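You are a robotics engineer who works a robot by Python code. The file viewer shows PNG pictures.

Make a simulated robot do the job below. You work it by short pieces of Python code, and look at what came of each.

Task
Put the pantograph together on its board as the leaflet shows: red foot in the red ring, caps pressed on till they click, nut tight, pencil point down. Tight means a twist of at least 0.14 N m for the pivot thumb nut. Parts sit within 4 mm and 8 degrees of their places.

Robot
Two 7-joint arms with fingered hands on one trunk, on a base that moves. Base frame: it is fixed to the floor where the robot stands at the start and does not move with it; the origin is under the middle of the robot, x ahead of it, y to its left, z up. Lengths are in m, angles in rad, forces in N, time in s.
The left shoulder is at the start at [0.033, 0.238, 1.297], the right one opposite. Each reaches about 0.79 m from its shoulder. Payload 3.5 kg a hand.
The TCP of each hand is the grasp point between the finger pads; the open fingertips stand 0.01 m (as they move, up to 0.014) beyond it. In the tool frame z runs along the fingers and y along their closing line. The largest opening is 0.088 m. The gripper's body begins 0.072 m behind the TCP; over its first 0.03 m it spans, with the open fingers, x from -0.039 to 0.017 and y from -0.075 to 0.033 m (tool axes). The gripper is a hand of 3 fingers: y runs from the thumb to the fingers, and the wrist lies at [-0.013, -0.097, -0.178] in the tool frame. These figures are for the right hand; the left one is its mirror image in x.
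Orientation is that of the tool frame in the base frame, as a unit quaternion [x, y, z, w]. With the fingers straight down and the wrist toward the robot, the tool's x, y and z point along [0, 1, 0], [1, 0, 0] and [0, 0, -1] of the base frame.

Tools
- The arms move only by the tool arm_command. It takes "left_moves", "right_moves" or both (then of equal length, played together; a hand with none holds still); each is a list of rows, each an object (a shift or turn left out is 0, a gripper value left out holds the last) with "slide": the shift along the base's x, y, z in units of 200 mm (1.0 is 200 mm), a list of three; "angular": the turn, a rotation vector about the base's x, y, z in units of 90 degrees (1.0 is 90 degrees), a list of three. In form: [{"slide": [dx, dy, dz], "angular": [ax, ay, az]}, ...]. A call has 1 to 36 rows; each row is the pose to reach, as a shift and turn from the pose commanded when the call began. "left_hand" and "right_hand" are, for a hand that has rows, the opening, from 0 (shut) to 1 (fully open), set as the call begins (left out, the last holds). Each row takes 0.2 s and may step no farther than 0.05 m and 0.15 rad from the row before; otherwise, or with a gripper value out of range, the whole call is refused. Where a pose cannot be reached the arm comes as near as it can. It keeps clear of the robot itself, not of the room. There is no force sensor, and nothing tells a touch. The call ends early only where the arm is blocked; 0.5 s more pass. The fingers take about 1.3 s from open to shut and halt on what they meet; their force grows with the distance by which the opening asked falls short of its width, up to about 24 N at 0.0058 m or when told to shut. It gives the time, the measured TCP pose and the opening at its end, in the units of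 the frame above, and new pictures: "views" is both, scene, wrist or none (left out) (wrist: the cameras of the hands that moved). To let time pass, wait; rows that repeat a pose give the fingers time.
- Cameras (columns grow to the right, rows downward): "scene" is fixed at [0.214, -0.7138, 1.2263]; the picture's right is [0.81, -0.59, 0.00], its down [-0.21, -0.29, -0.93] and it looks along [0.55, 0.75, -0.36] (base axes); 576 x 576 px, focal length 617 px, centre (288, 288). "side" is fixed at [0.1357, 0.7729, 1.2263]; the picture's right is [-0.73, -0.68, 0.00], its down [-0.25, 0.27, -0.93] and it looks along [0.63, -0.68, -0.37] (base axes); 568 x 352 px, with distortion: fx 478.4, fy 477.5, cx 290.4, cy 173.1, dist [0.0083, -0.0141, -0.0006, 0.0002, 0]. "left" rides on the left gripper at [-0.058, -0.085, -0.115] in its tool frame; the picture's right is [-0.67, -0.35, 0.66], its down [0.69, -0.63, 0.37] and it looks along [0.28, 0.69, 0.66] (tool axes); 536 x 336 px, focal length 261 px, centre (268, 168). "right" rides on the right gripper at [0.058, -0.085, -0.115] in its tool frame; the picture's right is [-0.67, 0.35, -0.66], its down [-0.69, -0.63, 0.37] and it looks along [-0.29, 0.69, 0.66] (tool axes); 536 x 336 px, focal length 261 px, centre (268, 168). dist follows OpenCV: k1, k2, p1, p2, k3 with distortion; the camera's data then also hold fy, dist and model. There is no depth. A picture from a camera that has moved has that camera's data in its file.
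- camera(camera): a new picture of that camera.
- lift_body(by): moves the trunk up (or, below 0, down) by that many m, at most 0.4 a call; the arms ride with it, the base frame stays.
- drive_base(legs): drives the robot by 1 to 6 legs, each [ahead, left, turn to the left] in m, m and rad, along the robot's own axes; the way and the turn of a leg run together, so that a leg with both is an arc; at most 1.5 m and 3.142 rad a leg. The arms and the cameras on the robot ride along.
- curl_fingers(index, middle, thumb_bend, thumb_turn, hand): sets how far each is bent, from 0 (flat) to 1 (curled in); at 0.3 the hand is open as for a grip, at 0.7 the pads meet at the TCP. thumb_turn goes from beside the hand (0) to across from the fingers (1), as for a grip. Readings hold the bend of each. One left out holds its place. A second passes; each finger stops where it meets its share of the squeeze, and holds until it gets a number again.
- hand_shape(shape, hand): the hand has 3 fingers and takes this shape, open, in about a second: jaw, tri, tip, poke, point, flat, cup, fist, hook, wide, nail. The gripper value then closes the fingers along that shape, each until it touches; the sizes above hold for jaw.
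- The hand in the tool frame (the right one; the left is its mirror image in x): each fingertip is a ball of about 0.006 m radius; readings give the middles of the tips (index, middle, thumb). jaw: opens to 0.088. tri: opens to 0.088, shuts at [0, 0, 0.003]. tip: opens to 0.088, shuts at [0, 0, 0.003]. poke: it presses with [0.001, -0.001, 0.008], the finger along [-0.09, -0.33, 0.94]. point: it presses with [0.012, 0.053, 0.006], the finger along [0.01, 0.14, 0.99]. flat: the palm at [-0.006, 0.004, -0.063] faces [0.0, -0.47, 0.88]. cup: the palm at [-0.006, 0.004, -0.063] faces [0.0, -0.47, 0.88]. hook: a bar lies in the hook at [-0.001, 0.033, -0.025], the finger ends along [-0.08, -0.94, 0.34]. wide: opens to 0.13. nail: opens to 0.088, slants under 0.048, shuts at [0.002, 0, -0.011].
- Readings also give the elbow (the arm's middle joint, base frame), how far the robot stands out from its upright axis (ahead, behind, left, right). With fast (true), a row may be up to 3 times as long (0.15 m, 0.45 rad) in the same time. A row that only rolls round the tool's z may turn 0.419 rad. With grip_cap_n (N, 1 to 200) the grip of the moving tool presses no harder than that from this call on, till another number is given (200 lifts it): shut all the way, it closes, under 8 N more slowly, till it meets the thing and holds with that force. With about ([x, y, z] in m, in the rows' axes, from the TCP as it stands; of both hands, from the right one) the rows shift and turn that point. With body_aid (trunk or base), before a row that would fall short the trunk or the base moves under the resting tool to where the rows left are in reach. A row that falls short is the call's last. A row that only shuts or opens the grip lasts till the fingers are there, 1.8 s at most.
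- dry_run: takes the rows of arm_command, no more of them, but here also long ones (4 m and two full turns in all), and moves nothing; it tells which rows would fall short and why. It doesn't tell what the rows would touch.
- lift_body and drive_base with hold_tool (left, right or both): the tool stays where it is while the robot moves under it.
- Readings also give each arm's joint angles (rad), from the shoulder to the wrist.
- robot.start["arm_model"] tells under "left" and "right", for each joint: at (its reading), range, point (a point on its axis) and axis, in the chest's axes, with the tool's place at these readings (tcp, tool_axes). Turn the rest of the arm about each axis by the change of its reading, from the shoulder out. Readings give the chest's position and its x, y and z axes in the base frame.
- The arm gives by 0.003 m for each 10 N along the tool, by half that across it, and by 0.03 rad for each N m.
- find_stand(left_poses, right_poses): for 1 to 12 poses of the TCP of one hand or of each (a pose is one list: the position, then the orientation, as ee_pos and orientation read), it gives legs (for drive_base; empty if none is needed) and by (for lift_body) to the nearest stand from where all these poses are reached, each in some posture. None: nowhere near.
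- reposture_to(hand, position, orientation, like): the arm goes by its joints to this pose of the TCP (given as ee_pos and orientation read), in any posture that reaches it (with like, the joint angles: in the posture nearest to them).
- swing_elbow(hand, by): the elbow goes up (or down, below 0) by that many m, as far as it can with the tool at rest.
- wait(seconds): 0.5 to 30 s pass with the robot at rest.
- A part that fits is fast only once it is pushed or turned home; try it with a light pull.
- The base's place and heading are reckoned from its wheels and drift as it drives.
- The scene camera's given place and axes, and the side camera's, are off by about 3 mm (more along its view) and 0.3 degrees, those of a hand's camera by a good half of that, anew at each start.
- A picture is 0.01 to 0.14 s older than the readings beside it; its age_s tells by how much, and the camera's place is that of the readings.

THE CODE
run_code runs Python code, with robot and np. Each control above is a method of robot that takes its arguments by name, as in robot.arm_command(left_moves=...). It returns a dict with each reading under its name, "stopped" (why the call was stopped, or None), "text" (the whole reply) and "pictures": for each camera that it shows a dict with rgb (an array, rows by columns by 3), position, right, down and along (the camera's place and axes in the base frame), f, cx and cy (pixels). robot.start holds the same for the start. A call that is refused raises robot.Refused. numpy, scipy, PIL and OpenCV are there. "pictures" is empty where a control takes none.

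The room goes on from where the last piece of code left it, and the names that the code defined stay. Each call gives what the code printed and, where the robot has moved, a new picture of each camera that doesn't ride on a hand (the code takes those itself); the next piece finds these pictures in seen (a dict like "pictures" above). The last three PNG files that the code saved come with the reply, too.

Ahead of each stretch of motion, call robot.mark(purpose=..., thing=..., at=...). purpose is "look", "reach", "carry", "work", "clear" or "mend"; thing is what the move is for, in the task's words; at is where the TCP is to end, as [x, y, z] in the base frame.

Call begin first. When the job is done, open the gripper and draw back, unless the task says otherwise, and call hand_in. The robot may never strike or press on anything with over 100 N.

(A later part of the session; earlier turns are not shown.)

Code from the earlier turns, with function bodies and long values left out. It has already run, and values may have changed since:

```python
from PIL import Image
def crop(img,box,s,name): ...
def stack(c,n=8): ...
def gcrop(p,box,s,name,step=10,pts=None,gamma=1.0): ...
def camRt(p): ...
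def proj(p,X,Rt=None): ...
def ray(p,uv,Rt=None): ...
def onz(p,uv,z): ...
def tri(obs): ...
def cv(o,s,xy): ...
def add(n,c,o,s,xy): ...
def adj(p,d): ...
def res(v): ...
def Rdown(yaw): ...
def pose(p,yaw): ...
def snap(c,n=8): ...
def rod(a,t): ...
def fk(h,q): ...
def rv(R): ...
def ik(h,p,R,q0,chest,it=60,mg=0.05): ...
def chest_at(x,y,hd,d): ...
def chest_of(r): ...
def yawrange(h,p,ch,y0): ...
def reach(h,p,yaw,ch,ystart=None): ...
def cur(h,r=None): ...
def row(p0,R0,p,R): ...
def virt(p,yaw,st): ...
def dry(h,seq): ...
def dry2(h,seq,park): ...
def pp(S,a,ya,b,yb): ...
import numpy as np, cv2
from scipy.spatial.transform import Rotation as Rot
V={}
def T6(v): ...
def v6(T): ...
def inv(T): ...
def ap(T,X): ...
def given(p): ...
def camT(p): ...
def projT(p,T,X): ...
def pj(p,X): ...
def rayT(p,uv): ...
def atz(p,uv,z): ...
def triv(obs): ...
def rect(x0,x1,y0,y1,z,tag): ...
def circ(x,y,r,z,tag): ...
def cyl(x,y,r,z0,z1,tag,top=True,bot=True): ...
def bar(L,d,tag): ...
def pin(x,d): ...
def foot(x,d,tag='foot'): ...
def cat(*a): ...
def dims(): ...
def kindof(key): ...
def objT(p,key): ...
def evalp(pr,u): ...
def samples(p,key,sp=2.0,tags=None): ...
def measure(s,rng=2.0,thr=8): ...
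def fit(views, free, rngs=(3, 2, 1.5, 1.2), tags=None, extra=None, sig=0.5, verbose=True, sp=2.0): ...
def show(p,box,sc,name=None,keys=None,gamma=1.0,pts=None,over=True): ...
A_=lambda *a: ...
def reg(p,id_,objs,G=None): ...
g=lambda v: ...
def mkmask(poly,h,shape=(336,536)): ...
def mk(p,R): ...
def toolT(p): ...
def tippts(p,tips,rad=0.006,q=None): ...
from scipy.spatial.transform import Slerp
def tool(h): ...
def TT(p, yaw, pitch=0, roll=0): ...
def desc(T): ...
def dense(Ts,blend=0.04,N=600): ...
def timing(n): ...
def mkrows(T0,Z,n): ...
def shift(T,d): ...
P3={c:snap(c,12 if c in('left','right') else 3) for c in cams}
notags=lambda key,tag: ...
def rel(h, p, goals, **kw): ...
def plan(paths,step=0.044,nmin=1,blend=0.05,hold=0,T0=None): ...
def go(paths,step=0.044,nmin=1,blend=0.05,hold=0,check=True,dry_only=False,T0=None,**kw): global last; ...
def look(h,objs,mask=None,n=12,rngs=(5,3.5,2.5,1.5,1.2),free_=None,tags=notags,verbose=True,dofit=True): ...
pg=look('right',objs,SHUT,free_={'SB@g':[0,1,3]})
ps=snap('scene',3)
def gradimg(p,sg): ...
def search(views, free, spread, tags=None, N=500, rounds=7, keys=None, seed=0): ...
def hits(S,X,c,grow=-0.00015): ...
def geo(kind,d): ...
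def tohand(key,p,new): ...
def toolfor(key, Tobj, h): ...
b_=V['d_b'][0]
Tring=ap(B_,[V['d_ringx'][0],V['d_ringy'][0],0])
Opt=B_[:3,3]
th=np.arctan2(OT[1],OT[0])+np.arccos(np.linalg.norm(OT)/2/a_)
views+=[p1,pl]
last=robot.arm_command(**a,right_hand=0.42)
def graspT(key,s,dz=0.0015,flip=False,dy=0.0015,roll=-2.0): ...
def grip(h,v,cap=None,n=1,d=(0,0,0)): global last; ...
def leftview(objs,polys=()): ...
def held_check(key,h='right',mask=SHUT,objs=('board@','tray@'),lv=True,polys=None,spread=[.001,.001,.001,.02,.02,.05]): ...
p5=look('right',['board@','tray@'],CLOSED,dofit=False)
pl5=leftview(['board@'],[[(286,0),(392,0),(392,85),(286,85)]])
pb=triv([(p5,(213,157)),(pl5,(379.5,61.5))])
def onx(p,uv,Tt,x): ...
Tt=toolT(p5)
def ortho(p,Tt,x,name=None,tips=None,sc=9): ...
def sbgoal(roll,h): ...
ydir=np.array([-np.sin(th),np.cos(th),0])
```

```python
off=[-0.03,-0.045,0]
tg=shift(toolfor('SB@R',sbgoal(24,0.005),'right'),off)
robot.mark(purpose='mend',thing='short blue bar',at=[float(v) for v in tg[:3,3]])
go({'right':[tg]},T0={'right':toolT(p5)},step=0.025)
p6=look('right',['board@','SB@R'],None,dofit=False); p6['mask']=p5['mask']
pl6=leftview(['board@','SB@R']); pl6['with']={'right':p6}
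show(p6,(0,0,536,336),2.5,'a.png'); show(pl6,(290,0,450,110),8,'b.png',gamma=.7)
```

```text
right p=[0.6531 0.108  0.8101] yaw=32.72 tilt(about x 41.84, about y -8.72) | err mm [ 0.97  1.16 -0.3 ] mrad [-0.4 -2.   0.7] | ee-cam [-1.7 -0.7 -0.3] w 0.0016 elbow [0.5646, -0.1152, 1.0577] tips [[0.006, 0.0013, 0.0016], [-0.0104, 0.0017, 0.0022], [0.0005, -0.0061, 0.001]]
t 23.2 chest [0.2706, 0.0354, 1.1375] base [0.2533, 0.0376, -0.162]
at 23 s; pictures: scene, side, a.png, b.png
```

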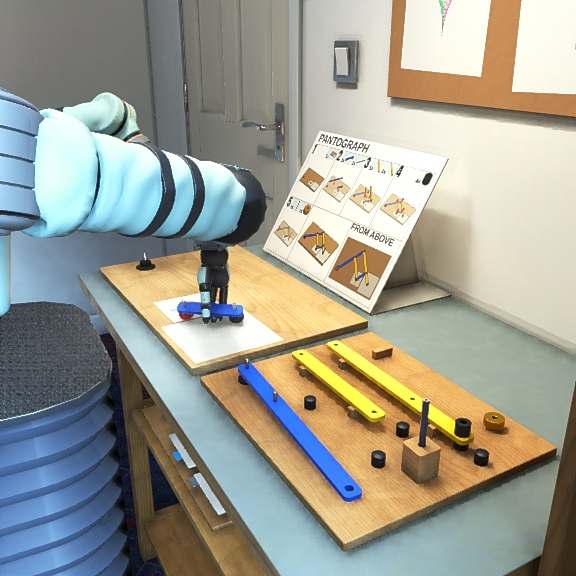

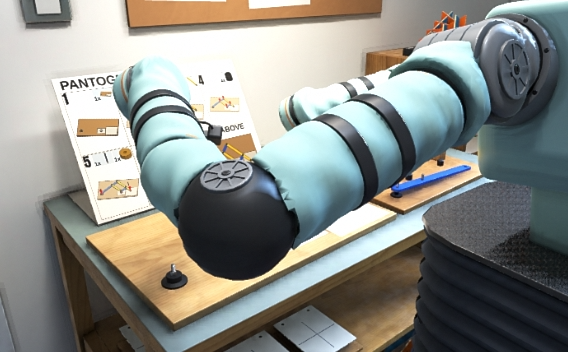

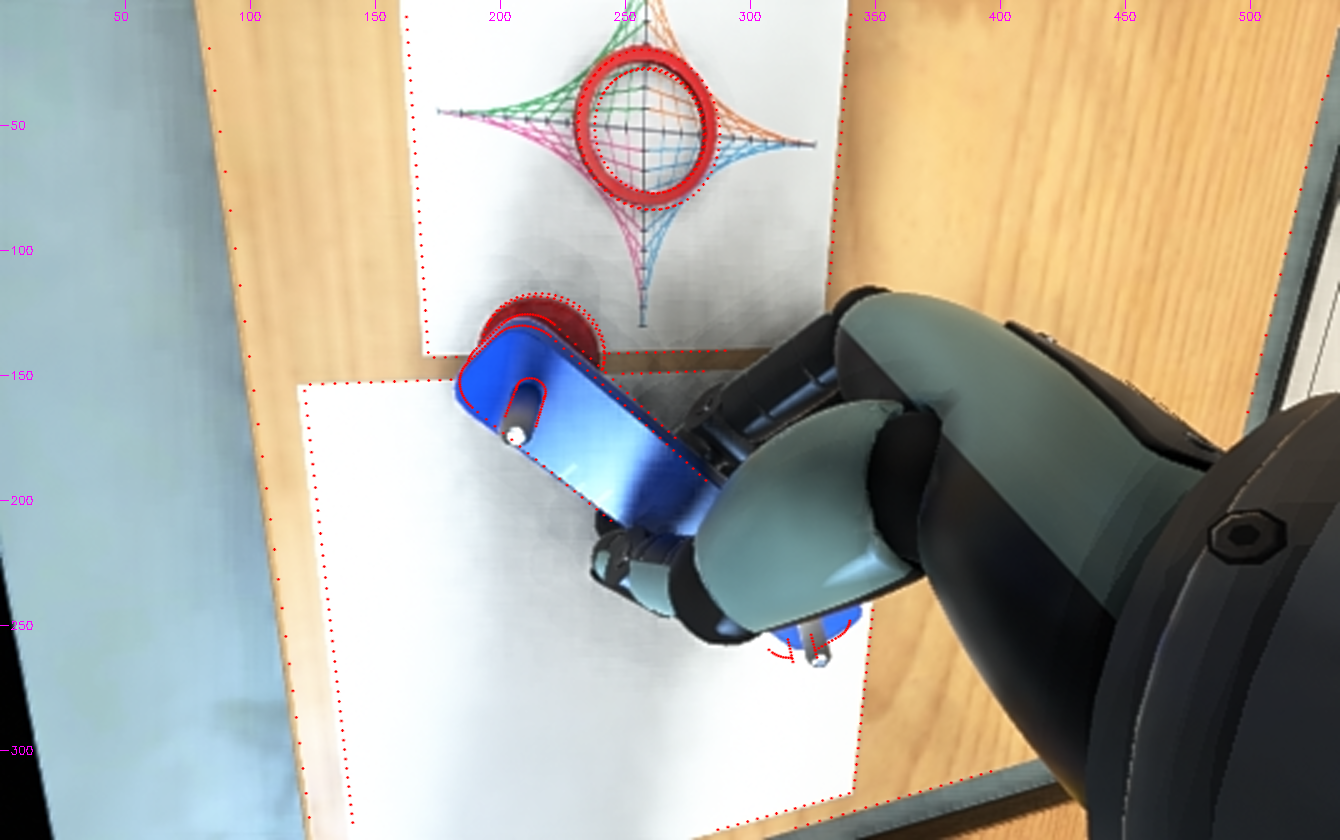

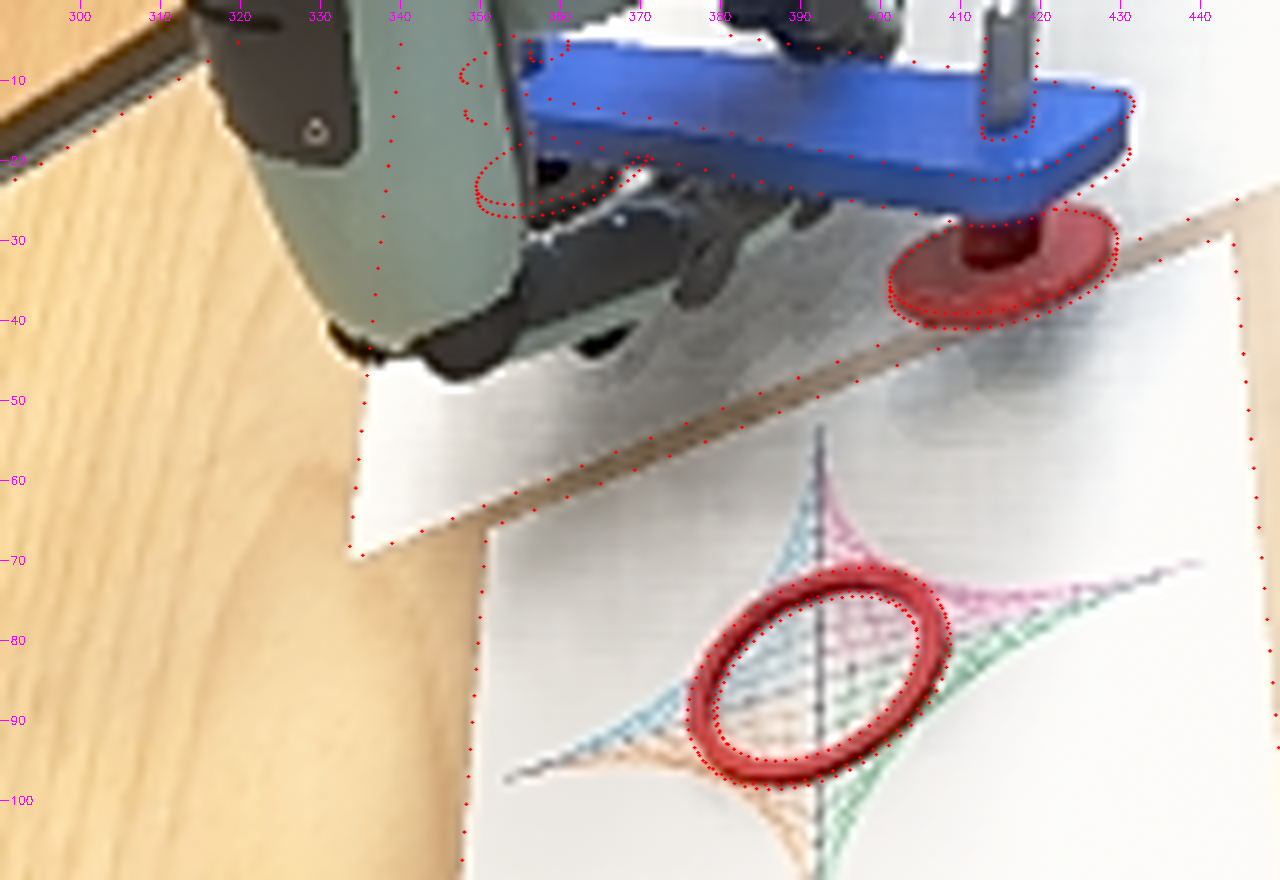

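```python
pl6['mask']|=mkmask([(310,0),(357,0),(357,20),(395,20),(395,32),(380,48),(325,48)],'right')|mkmask([(355,0),(404,0),(404,9),(355,4)],'right')
ps6=snap('scene',3); ps6['objs']=['SB@R']; ps6['with']={'right':p6}; ps6['mask']=np.zeros((576,576),bool); ps6['mask'][250:325,199:214]=True
fit([p6,pl6],{'n_'+v['id']:None for v in(p6,pl6)},rngs=(4,3,2,1.2),tags=lambda k,t:k=='board@' and t!='stud')
print(search([p6,pl6,ps6],[('SB@R',i) for i in range(6)],[.001,.001,.001,.03,.03,.05],keys=['SB@R'],tags=notags,N=600,rounds=8))
fit([p6,pl6,ps6],{'SB@R':None},rngs=(2,1.5,1.2),tags=lambda k,t:k=='SB@R')
W=objT(p6,'SB@R'); print(V['n_'+p6['id']],v6(W)[:3],np.degrees(v6(W)[3:])); print('rims',ap(W,[[0,-.0125,-.02],[b_,-.0125,-.02]])-[0,0,Opt[2]])
print('tips',ap(toolT(p6),last['right_fingertips'])-[0,0,Opt[2]])
show(ps6,(165,270,255,335),14,'a.png',gamma=.7,pts=tippts(ps6,last['right_fingertips'],q=p6))
```

```text
right18 board@:372/0.23
  left19 board@:398/0.21
0.5624422802389197
  right18 SB@R:222/0.26
  left19 SB@R:121/0.20
  scene SB@R:154/0.23
[0.0007 0.0003 0.0012 0.0003 0.0008 0.0009] [0.6298 0.1458 0.8198] [-46.1554  -0.5523  24.0963]
rims [[0.6276 0.1434 0.0043]
 [0.6874 0.0811 0.0052]]
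tips [[0.6506 0.1119 0.0144]
 [0.6607 0.099  0.0156]
 [0.6497 0.1049 0.0204]]
at 23 s; pictures: a.png
```

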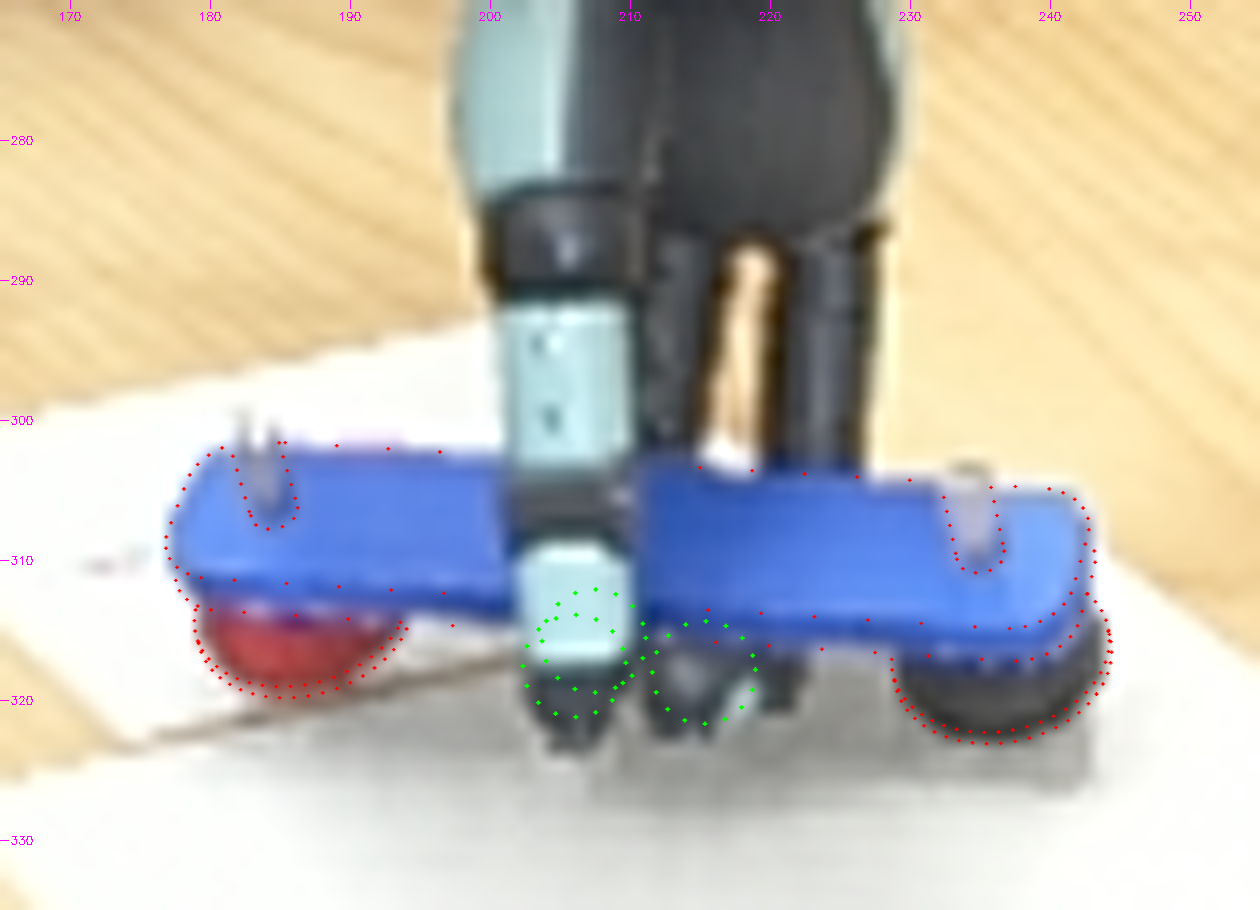

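```python
views+=[p6,pl6]
T0=toolT(p6); T1=shift(T0,[0,0,-0.0048])
go({'right':[T1]},T0={'right':T0},step=0.002)
last=robot.curl_fingers(thumb_bend=0.48,hand='right'); print(last['right_fingertips'],last['right_bend'],last['stopped'])
q=snap('left',6); q.update(id=pl6['id'],objs=[]); s_=snap('scene',3); s_['objs']=[]; r_=snap('right',6); r_['objs']=[]
a=show(q,(330,0,450,70),8,gamma=.7); b=show(s_,(150,270,270,340),8,gamma=.7); Image.fromarray(np.vstack([a,b])).save('a.png'); show(r_,(150,90,380,300),4,'b.png',gamma=.7)
```

```text
right p=[0.6541 0.1071 0.8065] yaw=32.57 tilt(about x 41.72, about y -8.92) | err mm [-0.21 -0.39  2.12] mrad [-1.8 -2.3 -0.5] | ee-cam [-2.2 -0.9 -0.5] w 0.0 elbow [0.5689, -0.1135, 1.0754] tips [[0.0054, 0.0005, 0.0029], [-0.009, -0.0002, 0.0017], [0.0005, -0.0074, 0.0014]]
t 24.3 chest [0.2705, 0.0354, 1.1373] base [0.2533, 0.0376, -0.162]
[[0.0042, -0.002, 0.0022], [-0.009, -0.0002, 0.0017], [-0.0017, -0.0255, 0.003]] [0.71, 0.72, 0.68, 1.0] None
at 26 s; pictures: scene, side, a.png, b.png
```

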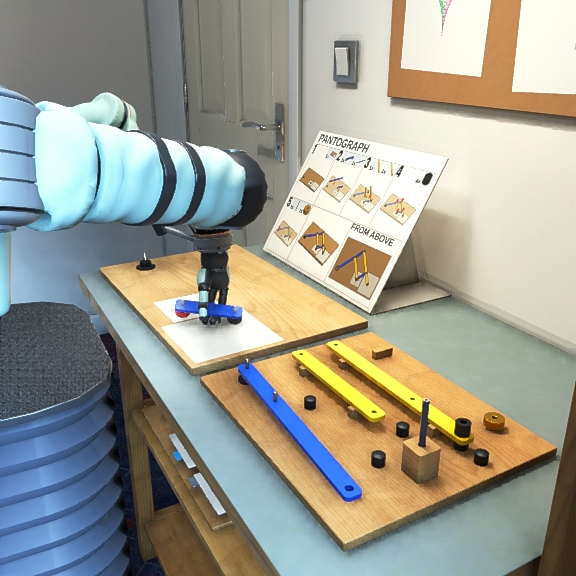

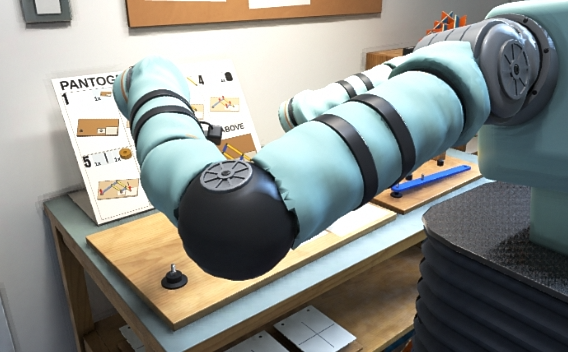

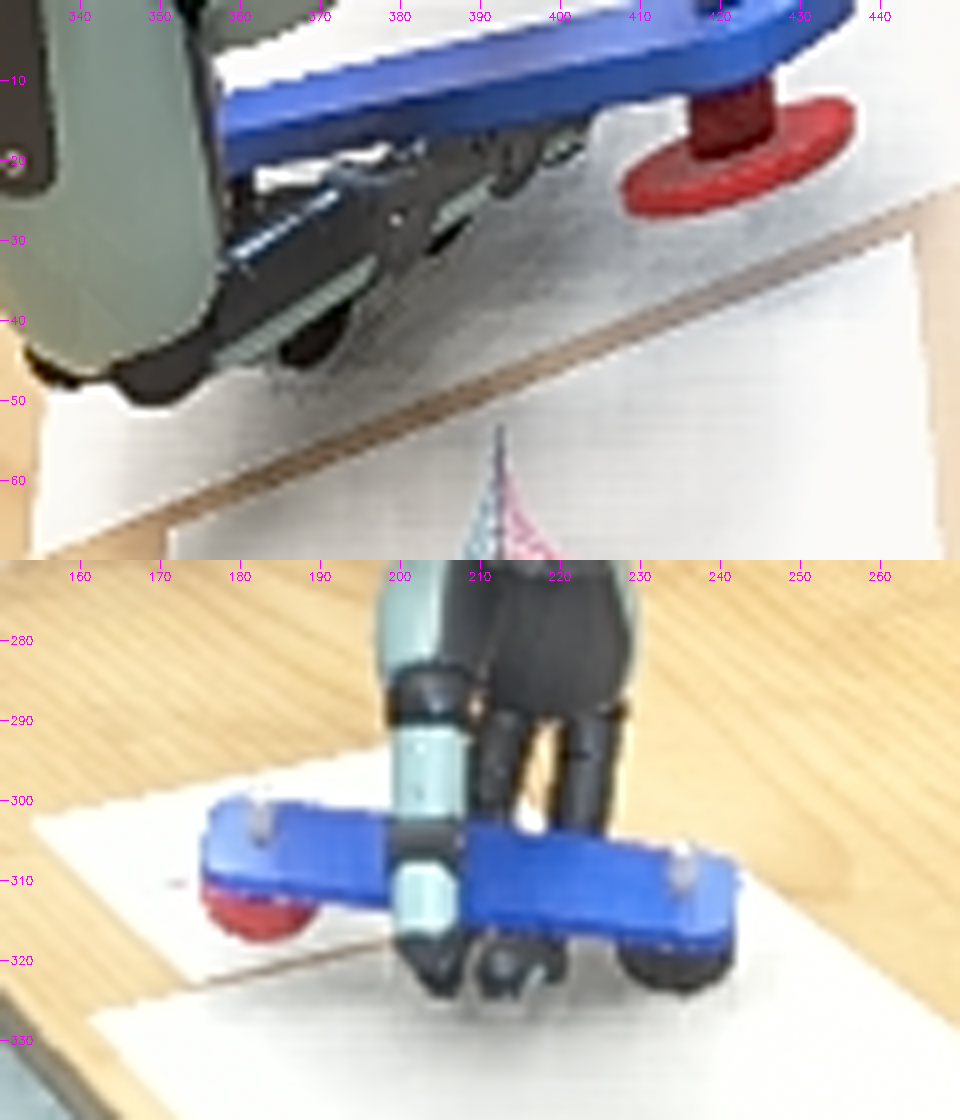

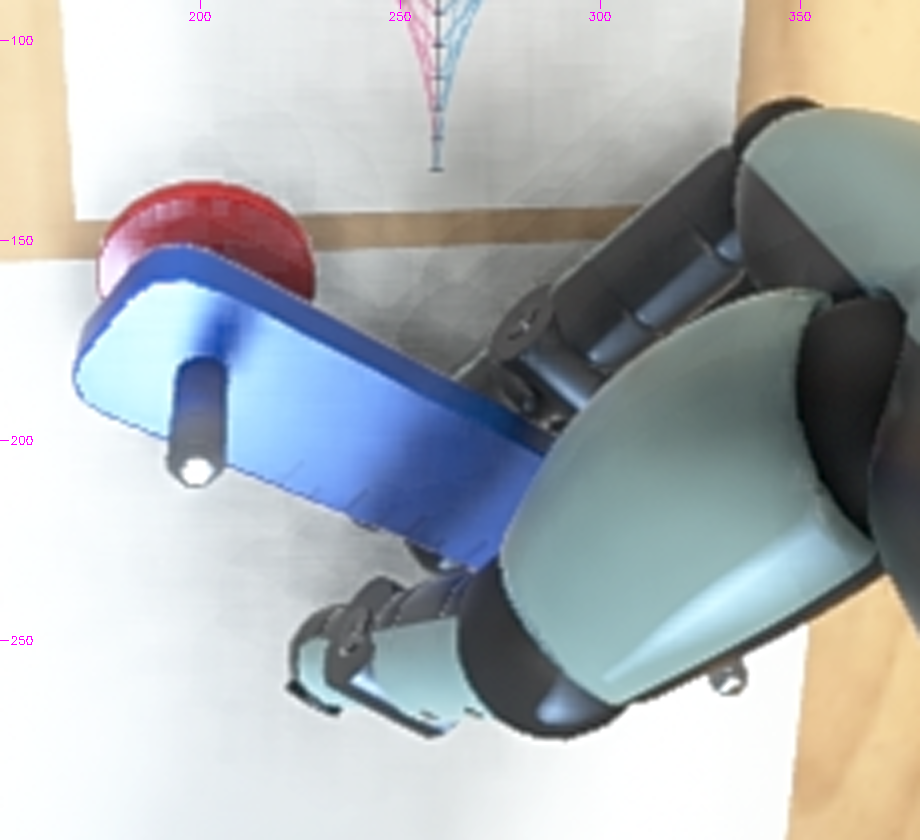

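```python
p7=look('right',['board@','SB@f'],None,dofit=False); p7['mask']=mkmask([(536,150),(478,178),(400,122),(350,110),(330,116),(284,156),(262,182),(290,198),(270,232),(240,232),(220,250),(220,268),(262,276),(290,276),(310,268),(366,238),(385,290),(425,336),(536,336)],'right')
pl7=leftview(['board@','SB@f'],[[(310,0),(374,0),(358,10),(358,22),(405,14),(405,22),(372,48),(325,52)]])
ps7=snap('scene',3); ps7['objs']=['SB@f']; ps7['mask']=np.zeros((576,576),bool); ps7['mask'][250:325,197:210]=True
V['SB@f']=v6(W); V['SB@f'][:4]+=[-0.006,-0.006,0,0.2]
fit([p7,pl7],{'n_'+v['id']:None for v in(p7,pl7)},rngs=(4,3,2,1.2),tags=lambda k,t:k=='board@' and t!='stud')
for i in range(2): print(search([p7,pl7,ps7],[('SB@f',i) for i in range(6)],np.array([.004,.004,.002,.1,.05,.1])/(1+2*i),keys=['SB@f'],tags=notags,N=1200,rounds=9))
fit([p7,pl7,ps7],{'SB@f':None},rngs=(2,1.5,1.2),tags=lambda k,t:k=='SB@f')
W=objT(p7,'SB@f'); print(desc(toolT(p7)),v6(W)[:3],np.degrees(v6(W)[3:])); print('rims',ap(W,[[0,-.0125,-.02],[b_,-.0125,-.02]])-[0,0,Opt[2]])
print('tips',ap(toolT(p7),last['right_fingertips'])-[0,0,Opt[2]],ap(inv(W)@toolT(p7),last['right_fingertips']))
a=show(pl7,(330,0,450,70),8,gamma=.7); b=show(ps7,(150,270,270,340),8,gamma=.7); Image.fromarray(np.vstack([a,b])).save('a.png'); show(p7,(150,90,380,300),4,'b.png',gamma=.7)
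```

```text
right20 board@:363/0.27
  left21 board@:403/0.22
0.5582085658868978
0.5651013731136327
  right20 SB@f:224/0.26
  left21 SB@f:99/0.27
  scene SB@f:151/0.25
p=[0.6545 0.1082 0.8045] yaw=32.77 tilt(about x 41.73, about y -8.69) [0.623  0.1383 0.827 ] [-37.0528   7.4749  27.0867]
rims [[0.6194 0.1385 0.0117]
 [0.6877 0.0869 0.0004]]
tips [[0.6496 0.1096 0.0116]
 [0.6591 0.1003 0.0123]
 [0.6381 0.0951 0.0273]] [[ 0.0412 -0.0144 -0.013 ]
 [ 0.0542 -0.0148 -0.0101]
 [ 0.0387 -0.0238  0.0092]]
at 26 s; pictures: a.png, b.png
```

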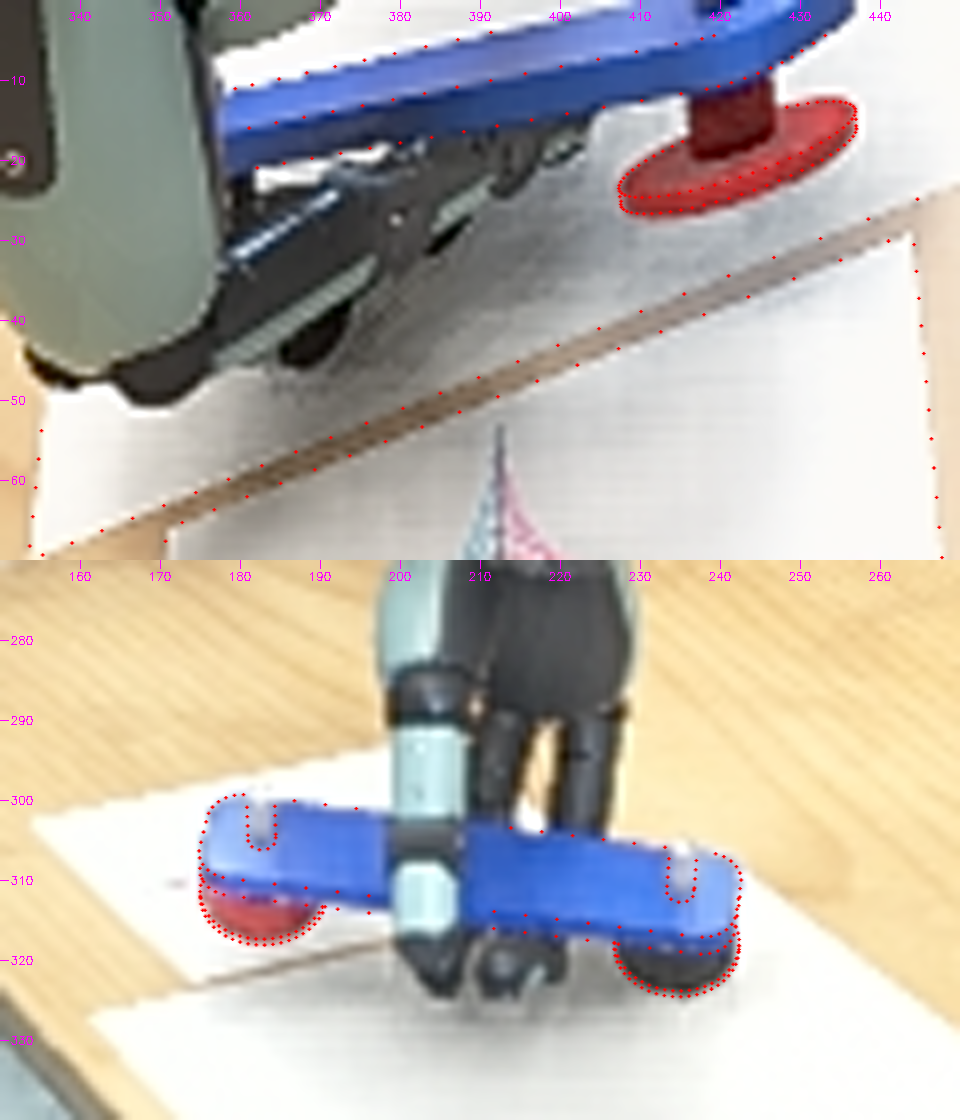

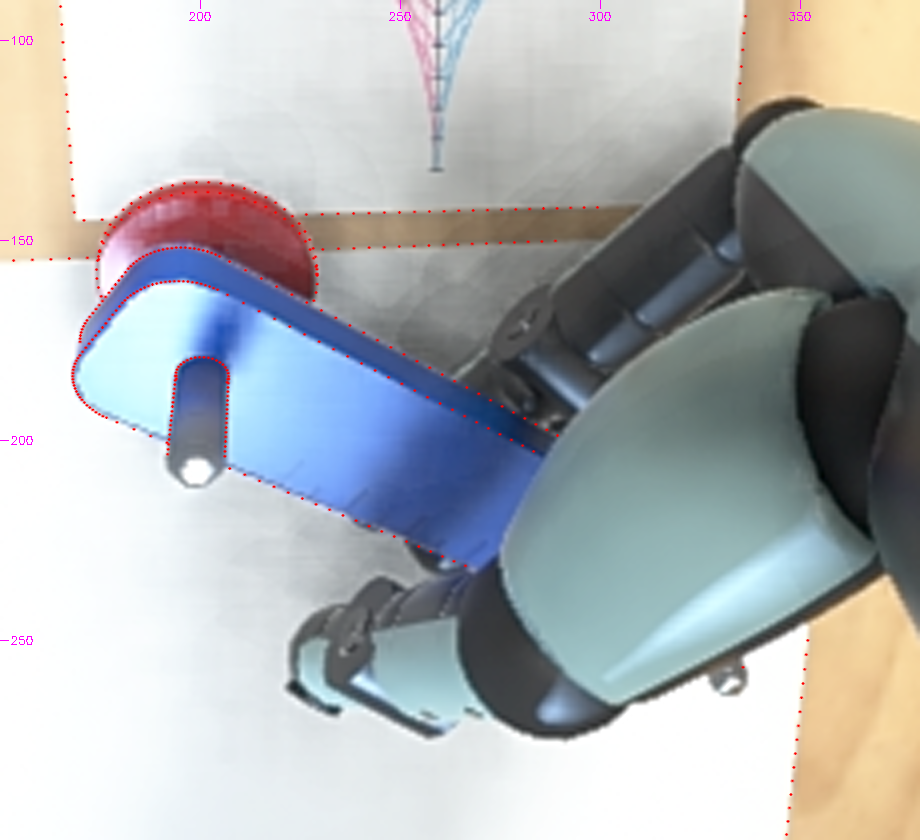

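```python
T0=toolT(p7); T1=shift(T0,[0,0,-0.005])
yd=np.array([np.cos(np.radians(46)),np.sin(np.radians(46)),0])
xax=np.cross(yd,[0,0,1.])
def turn(T,axis,deg,about=None):
    R=rod(np.array(axis,float),np.radians(deg)); c=T[:3,3] if about is None else np.array(about); return mk(c+R@(T[:3,3]-c),R@T[:3,:3])
T2=shift(T1,yd*0.012); T3=turn(shift(T1,yd*0.032+[0,0,0.0015]),xax,12); print(desc(T1),desc(T3))
go({'right':[T1,T2,T3]},T0={'right':T0},step=0.006,blend=0.003)
q=snap('left',6); q.update(id=pl6['id'],objs=[]); s_=snap('scene',3); s_['objs']=[]; r_=snap('right',6); r_['objs']=[]
a=show(q,(330,0,450,70),8,gamma=.7); b=show(s_,(150,270,270,340),8,gamma=.7); Image.fromarray(np.vstack([a,b])).save('a.png'); show(r_,(100,90,380,336),4,'b.png',gamma=.7)
```

```text
p=[0.6545 0.1082 0.7995] yaw=32.77 tilt(about x 41.73, about y -8.69) p=[0.6767 0.1312 0.801 ] yaw=34.62 tilt(about x 30.00, about y -5.54)
right p=[0.6739 0.1305 0.8034] yaw=34.52 tilt(about x 30.29, about y -5.66) | err mm [-2.75 -0.67  2.39] mrad [-4.4  3.1 -0.7] | ee-cam [-1.  -0.  -2.1] w 0.0138 elbow [0.5758, -0.1239, 1.082] tips [[0.0047, -0.0019, 0.0022], [-0.0086, -0.0009, 0.0009], [-0.0023, -0.0299, 0.0019]]
t 29.4 chest [0.2706, 0.0351, 1.1365] base [0.2533, 0.0376, -0.162]
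at 30 s; pictures: scene, side, a.png, b.png
```

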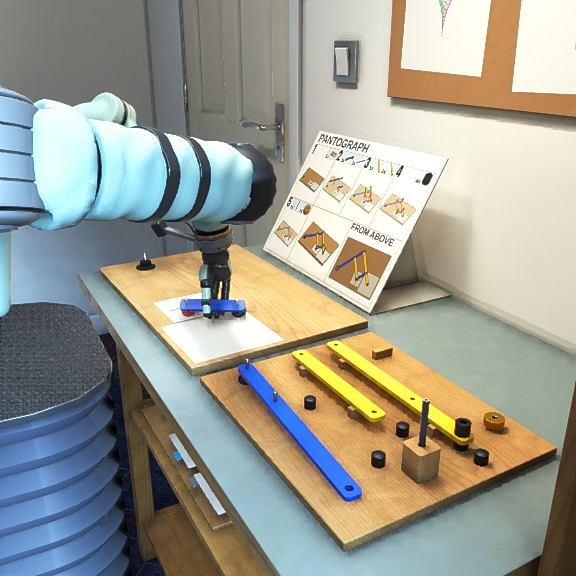

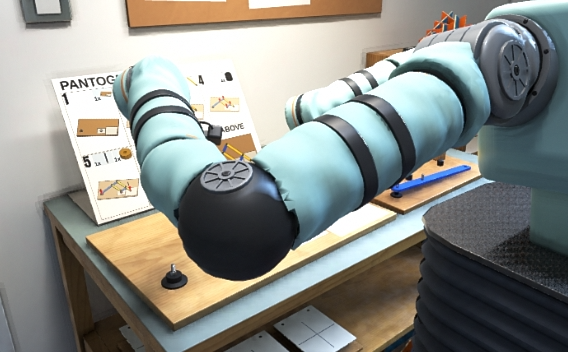

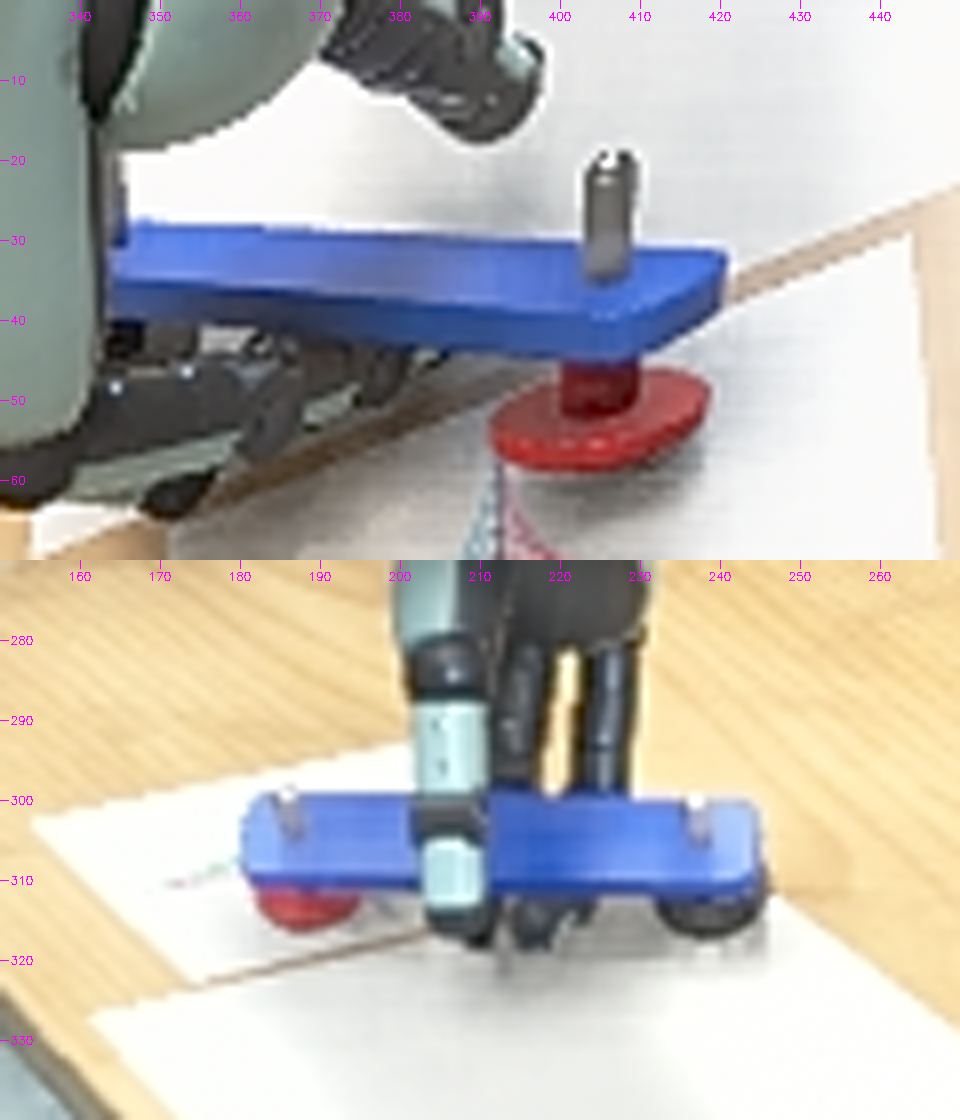

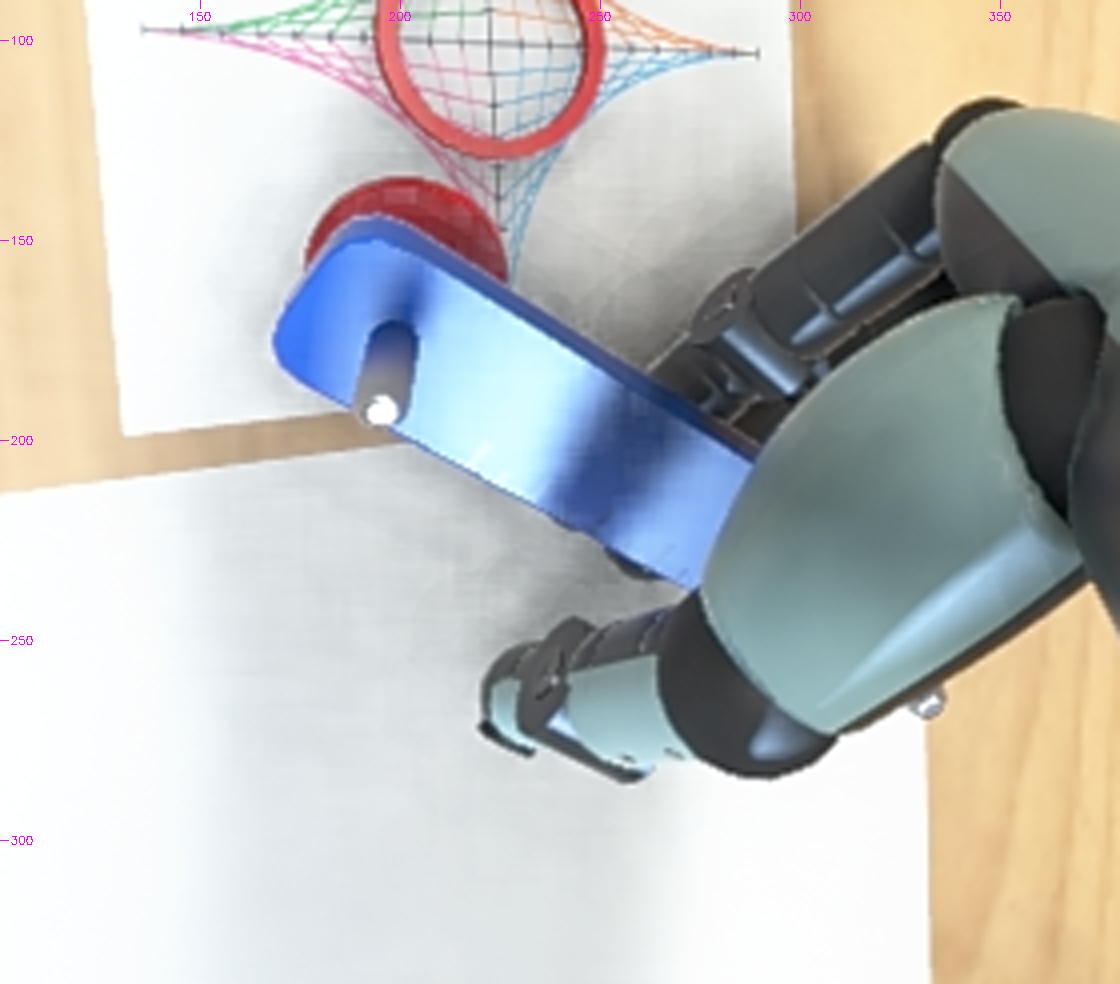

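```python
p8=look('right',['board@','SB@h'],None,dofit=False); p8['mask']=p7['mask'].copy()
pl8=leftview(['board@','SB@h'],[[(290,0),(400,0),(400,18),(345,20),(345,42),(388,42),(380,52),(355,68),(300,66)]])
ps8=snap('scene',3); ps8['objs']=['SB@h']; ps8['mask']=np.zeros((576,576),bool); ps8['mask'][250:325,200:213]=True
fit([p8,pl8],{'n_'+v['id']:None for v in(p8,pl8)},rngs=(5,4,3,2,1.2),tags=lambda k,t:k=='board@' and t!='stud')
pb=triv([(p8,(198.5,174)),(pl8,(406,33.5))]); V['SB@h']=np.r_[pb,np.radians([-45,0,33])]
for i in range(2): print(search([p8,pl8,ps8],[('SB@h',i) for i in range(6)],np.array([.002,.002,.002,.08,.05,.1])/(1+2*i),keys=['SB@h'],tags=notags,N=1000,rounds=9))
fit([p8,pl8,ps8],{'SB@h':None},rngs=(2,1.5,1.2),tags=lambda k,t:k=='SB@h')
W=objT(p8,'SB@h'); print(desc(toolT(p8)),v6(W)[:3],np.degrees(v6(W)[3:])); print('rims',ap(W,[[0,-.0125,-.02],[b_,-.0125,-.02]])-[0,0,Opt[2]])
print('tips',ap(toolT(p8),last['right_fingertips'])-[0,0,Opt[2]],ap(inv(W)@toolT(p8),last['right_fingertips']))
print('board',V['n_'+pl8['id']],V['n_'+pl7['id']],V['n_left3'])
a=show(pl8,(330,0,450,70),8,gamma=.7); b=show(ps8,(150,270,270,340),8,gamma=.7); Image.fromarray(np.vstack([a,b])).save('a.png')
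```

```text
Traceback (most recent call last):
  File "code41", line 5, in <module>
    fit([p8,pl8],{'n_'+v['id']:None for v in(p8,pl8)},rngs=(5,4,3,2,1.2),tags=lambda k,t:k=='board@' and t!='stud')
    ~~~^^^^^^^^^^^^^^^^^^^^^^^^^^^^^^^^^^^^^^^^^^^^^^^^^^^^^^^^^^^^^^^^^^^^^^^^^^^^^^^^^^^^^^^^^^^^^^^^^^^^^^^^^^^^
KeyError: 'SB@h'
at 30 s; pictures: none, as the robot has not moved
```

```python
pb=triv([(p8,(198.5,174)),(pl8,(406,33.5))]); V['SB@h']=np.r_[pb,np.radians([-45,0,33])]
fit([p8,pl8],{'n_'+v['id']:None for v in(p8,pl8)},rngs=(5,4,3,2,1.2),tags=lambda k,t:k=='board@' and t!='stud')
for i in range(2): print(search([p8,pl8,ps8],[('SB@h',i) for i in range(6)],np.array([.002,.002,.002,.08,.05,.1])/(1+2*i),keys=['SB@h'],tags=notags,N=1000,rounds=9))
fit([p8,pl8,ps8],{'SB@h':None},rngs=(2,1.5,1.2),tags=lambda k,t:k=='SB@h')
W=objT(p8,'SB@h'); print(desc(toolT(p8)),v6(W)[:3],np.degrees(v6(W)[3:])); print('rims',ap(W,[[0,-.0125,-.02],[b_,-.0125,-.02]])-[0,0,Opt[2]])
print('tips',ap(toolT(p8),last['right_fingertips'])-[0,0,Opt[2]],ap(inv(W)@toolT(p8),last['right_fingertips']))
print('board',V['n_'+pl8['id']],V['n_'+pl7['id']],V['n_left3'])
a=show(pl8,(330,0,450,70),8,gamma=.7); b=show(ps8,(150,270,270,340),8,gamma=.7); Image.fromarray(np.vstack([a,b])).save('a.png')
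```

```text
right22 board@:353/0.24
  left23 board@:375/0.20
0.5254782889814532
0.54883563535824
  right22 SB@h:213/0.33
  left23 SB@h:148/0.16
  scene SB@h:147/0.22
p=[0.675  0.1309 0.8018] yaw=34.67 tilt(about x 30.28, about y -5.51) [0.6416 0.1605 0.8158] [-40.0954  -0.7979  31.1264]
rims [[0.6416 0.1601 0.0001]
 [0.7077 0.1044 0.0013]]
tips [[0.67   0.1328 0.0084]
 [0.6793 0.1233 0.0101]
 [0.6545 0.1137 0.0233]] [[ 0.0394 -0.0107 -0.0121]
 [ 0.0526 -0.0111 -0.0101]
 [ 0.04   -0.0241  0.0135]]
board [-0.0002  0.     -0.0003 -0.0004  0.0001 -0.001 ] [-0.0003  0.     -0.0003 -0.0005  0.0004 -0.0007] [-0.0002  0.     -0.0004 -0.0005  0.0002 -0.0007]
at 30 s; pictures: a.png
```

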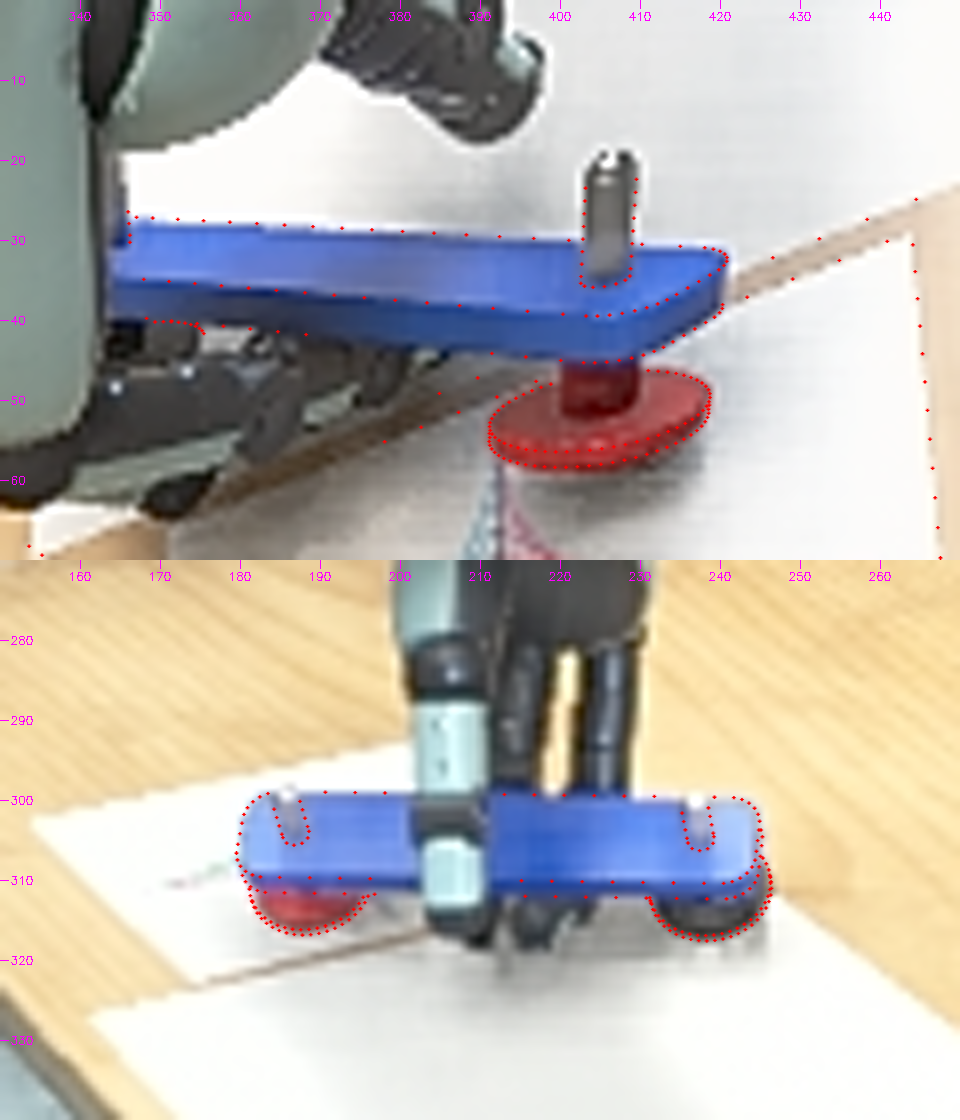

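```python
yaw_b=v6(W)[3]; yd=np.array([-np.sin(yaw_b),np.cos(yaw_b),0]); rimc=ap(W,[b_/2,-.0125,-.02]); cen=rimc+yd*0.0125
T0=toolT(p8); Tend=TT([*(cen[:2]+yd[:2]*0.001),Opt[2]+0.012],np.degrees(yaw_b)+90-2); print(desc(Tend),np.degrees(np.linalg.norm(rv(Tend[:3,:3]@T0[:3,:3].T))))
sl=Slerp([0,1],Rot.from_matrix([T0[:3,:3],Tend[:3,:3]])); rows=[]
for u,dz in[(0.2,0.0012),(0.4,0.0022),(0.6,0.0025),(0.8,0.0015),(1,0),(1,0)]:
    rows.append(row(T0[:3,3],T0[:3,:3],T0[:3,3]+(Tend[:3,3]-T0[:3,3])*u+[0,0,dz],sl(u).as_matrix()))
print(robot.dry_run(right_moves=rows)['text'].split('\n')[0])
last=robot.arm_command(right_moves=rows,right_hand=0.46); print(last['stopped'],last['right_grip_width'],last['right_fingertips'],last['time'])
q=snap('left',6); q.update(id=pl6['id'],objs=[]); s_=snap('scene',3); s_['objs']=[]; r_=snap('right',6); r_['objs']=[]
show(q,(300,0,450,100),8,'a.png',gamma=.7); show(r_,(100,90,380,336),4,'b.png',gamma=.7)
```

```text
p=[0.6834 0.1426 0.8041] yaw=47.90 tilt(about x 0.00, about y 0.00) 32.84899756791074
every row is in reach
None 0.0457 [[0.0056, 0.0298, 0.0028], [-0.0095, 0.0256, 0.0026], [-0.0004, -0.0311, 0.0021]] 31.3
at 31 s; pictures: scene, side, a.png, b.png
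```

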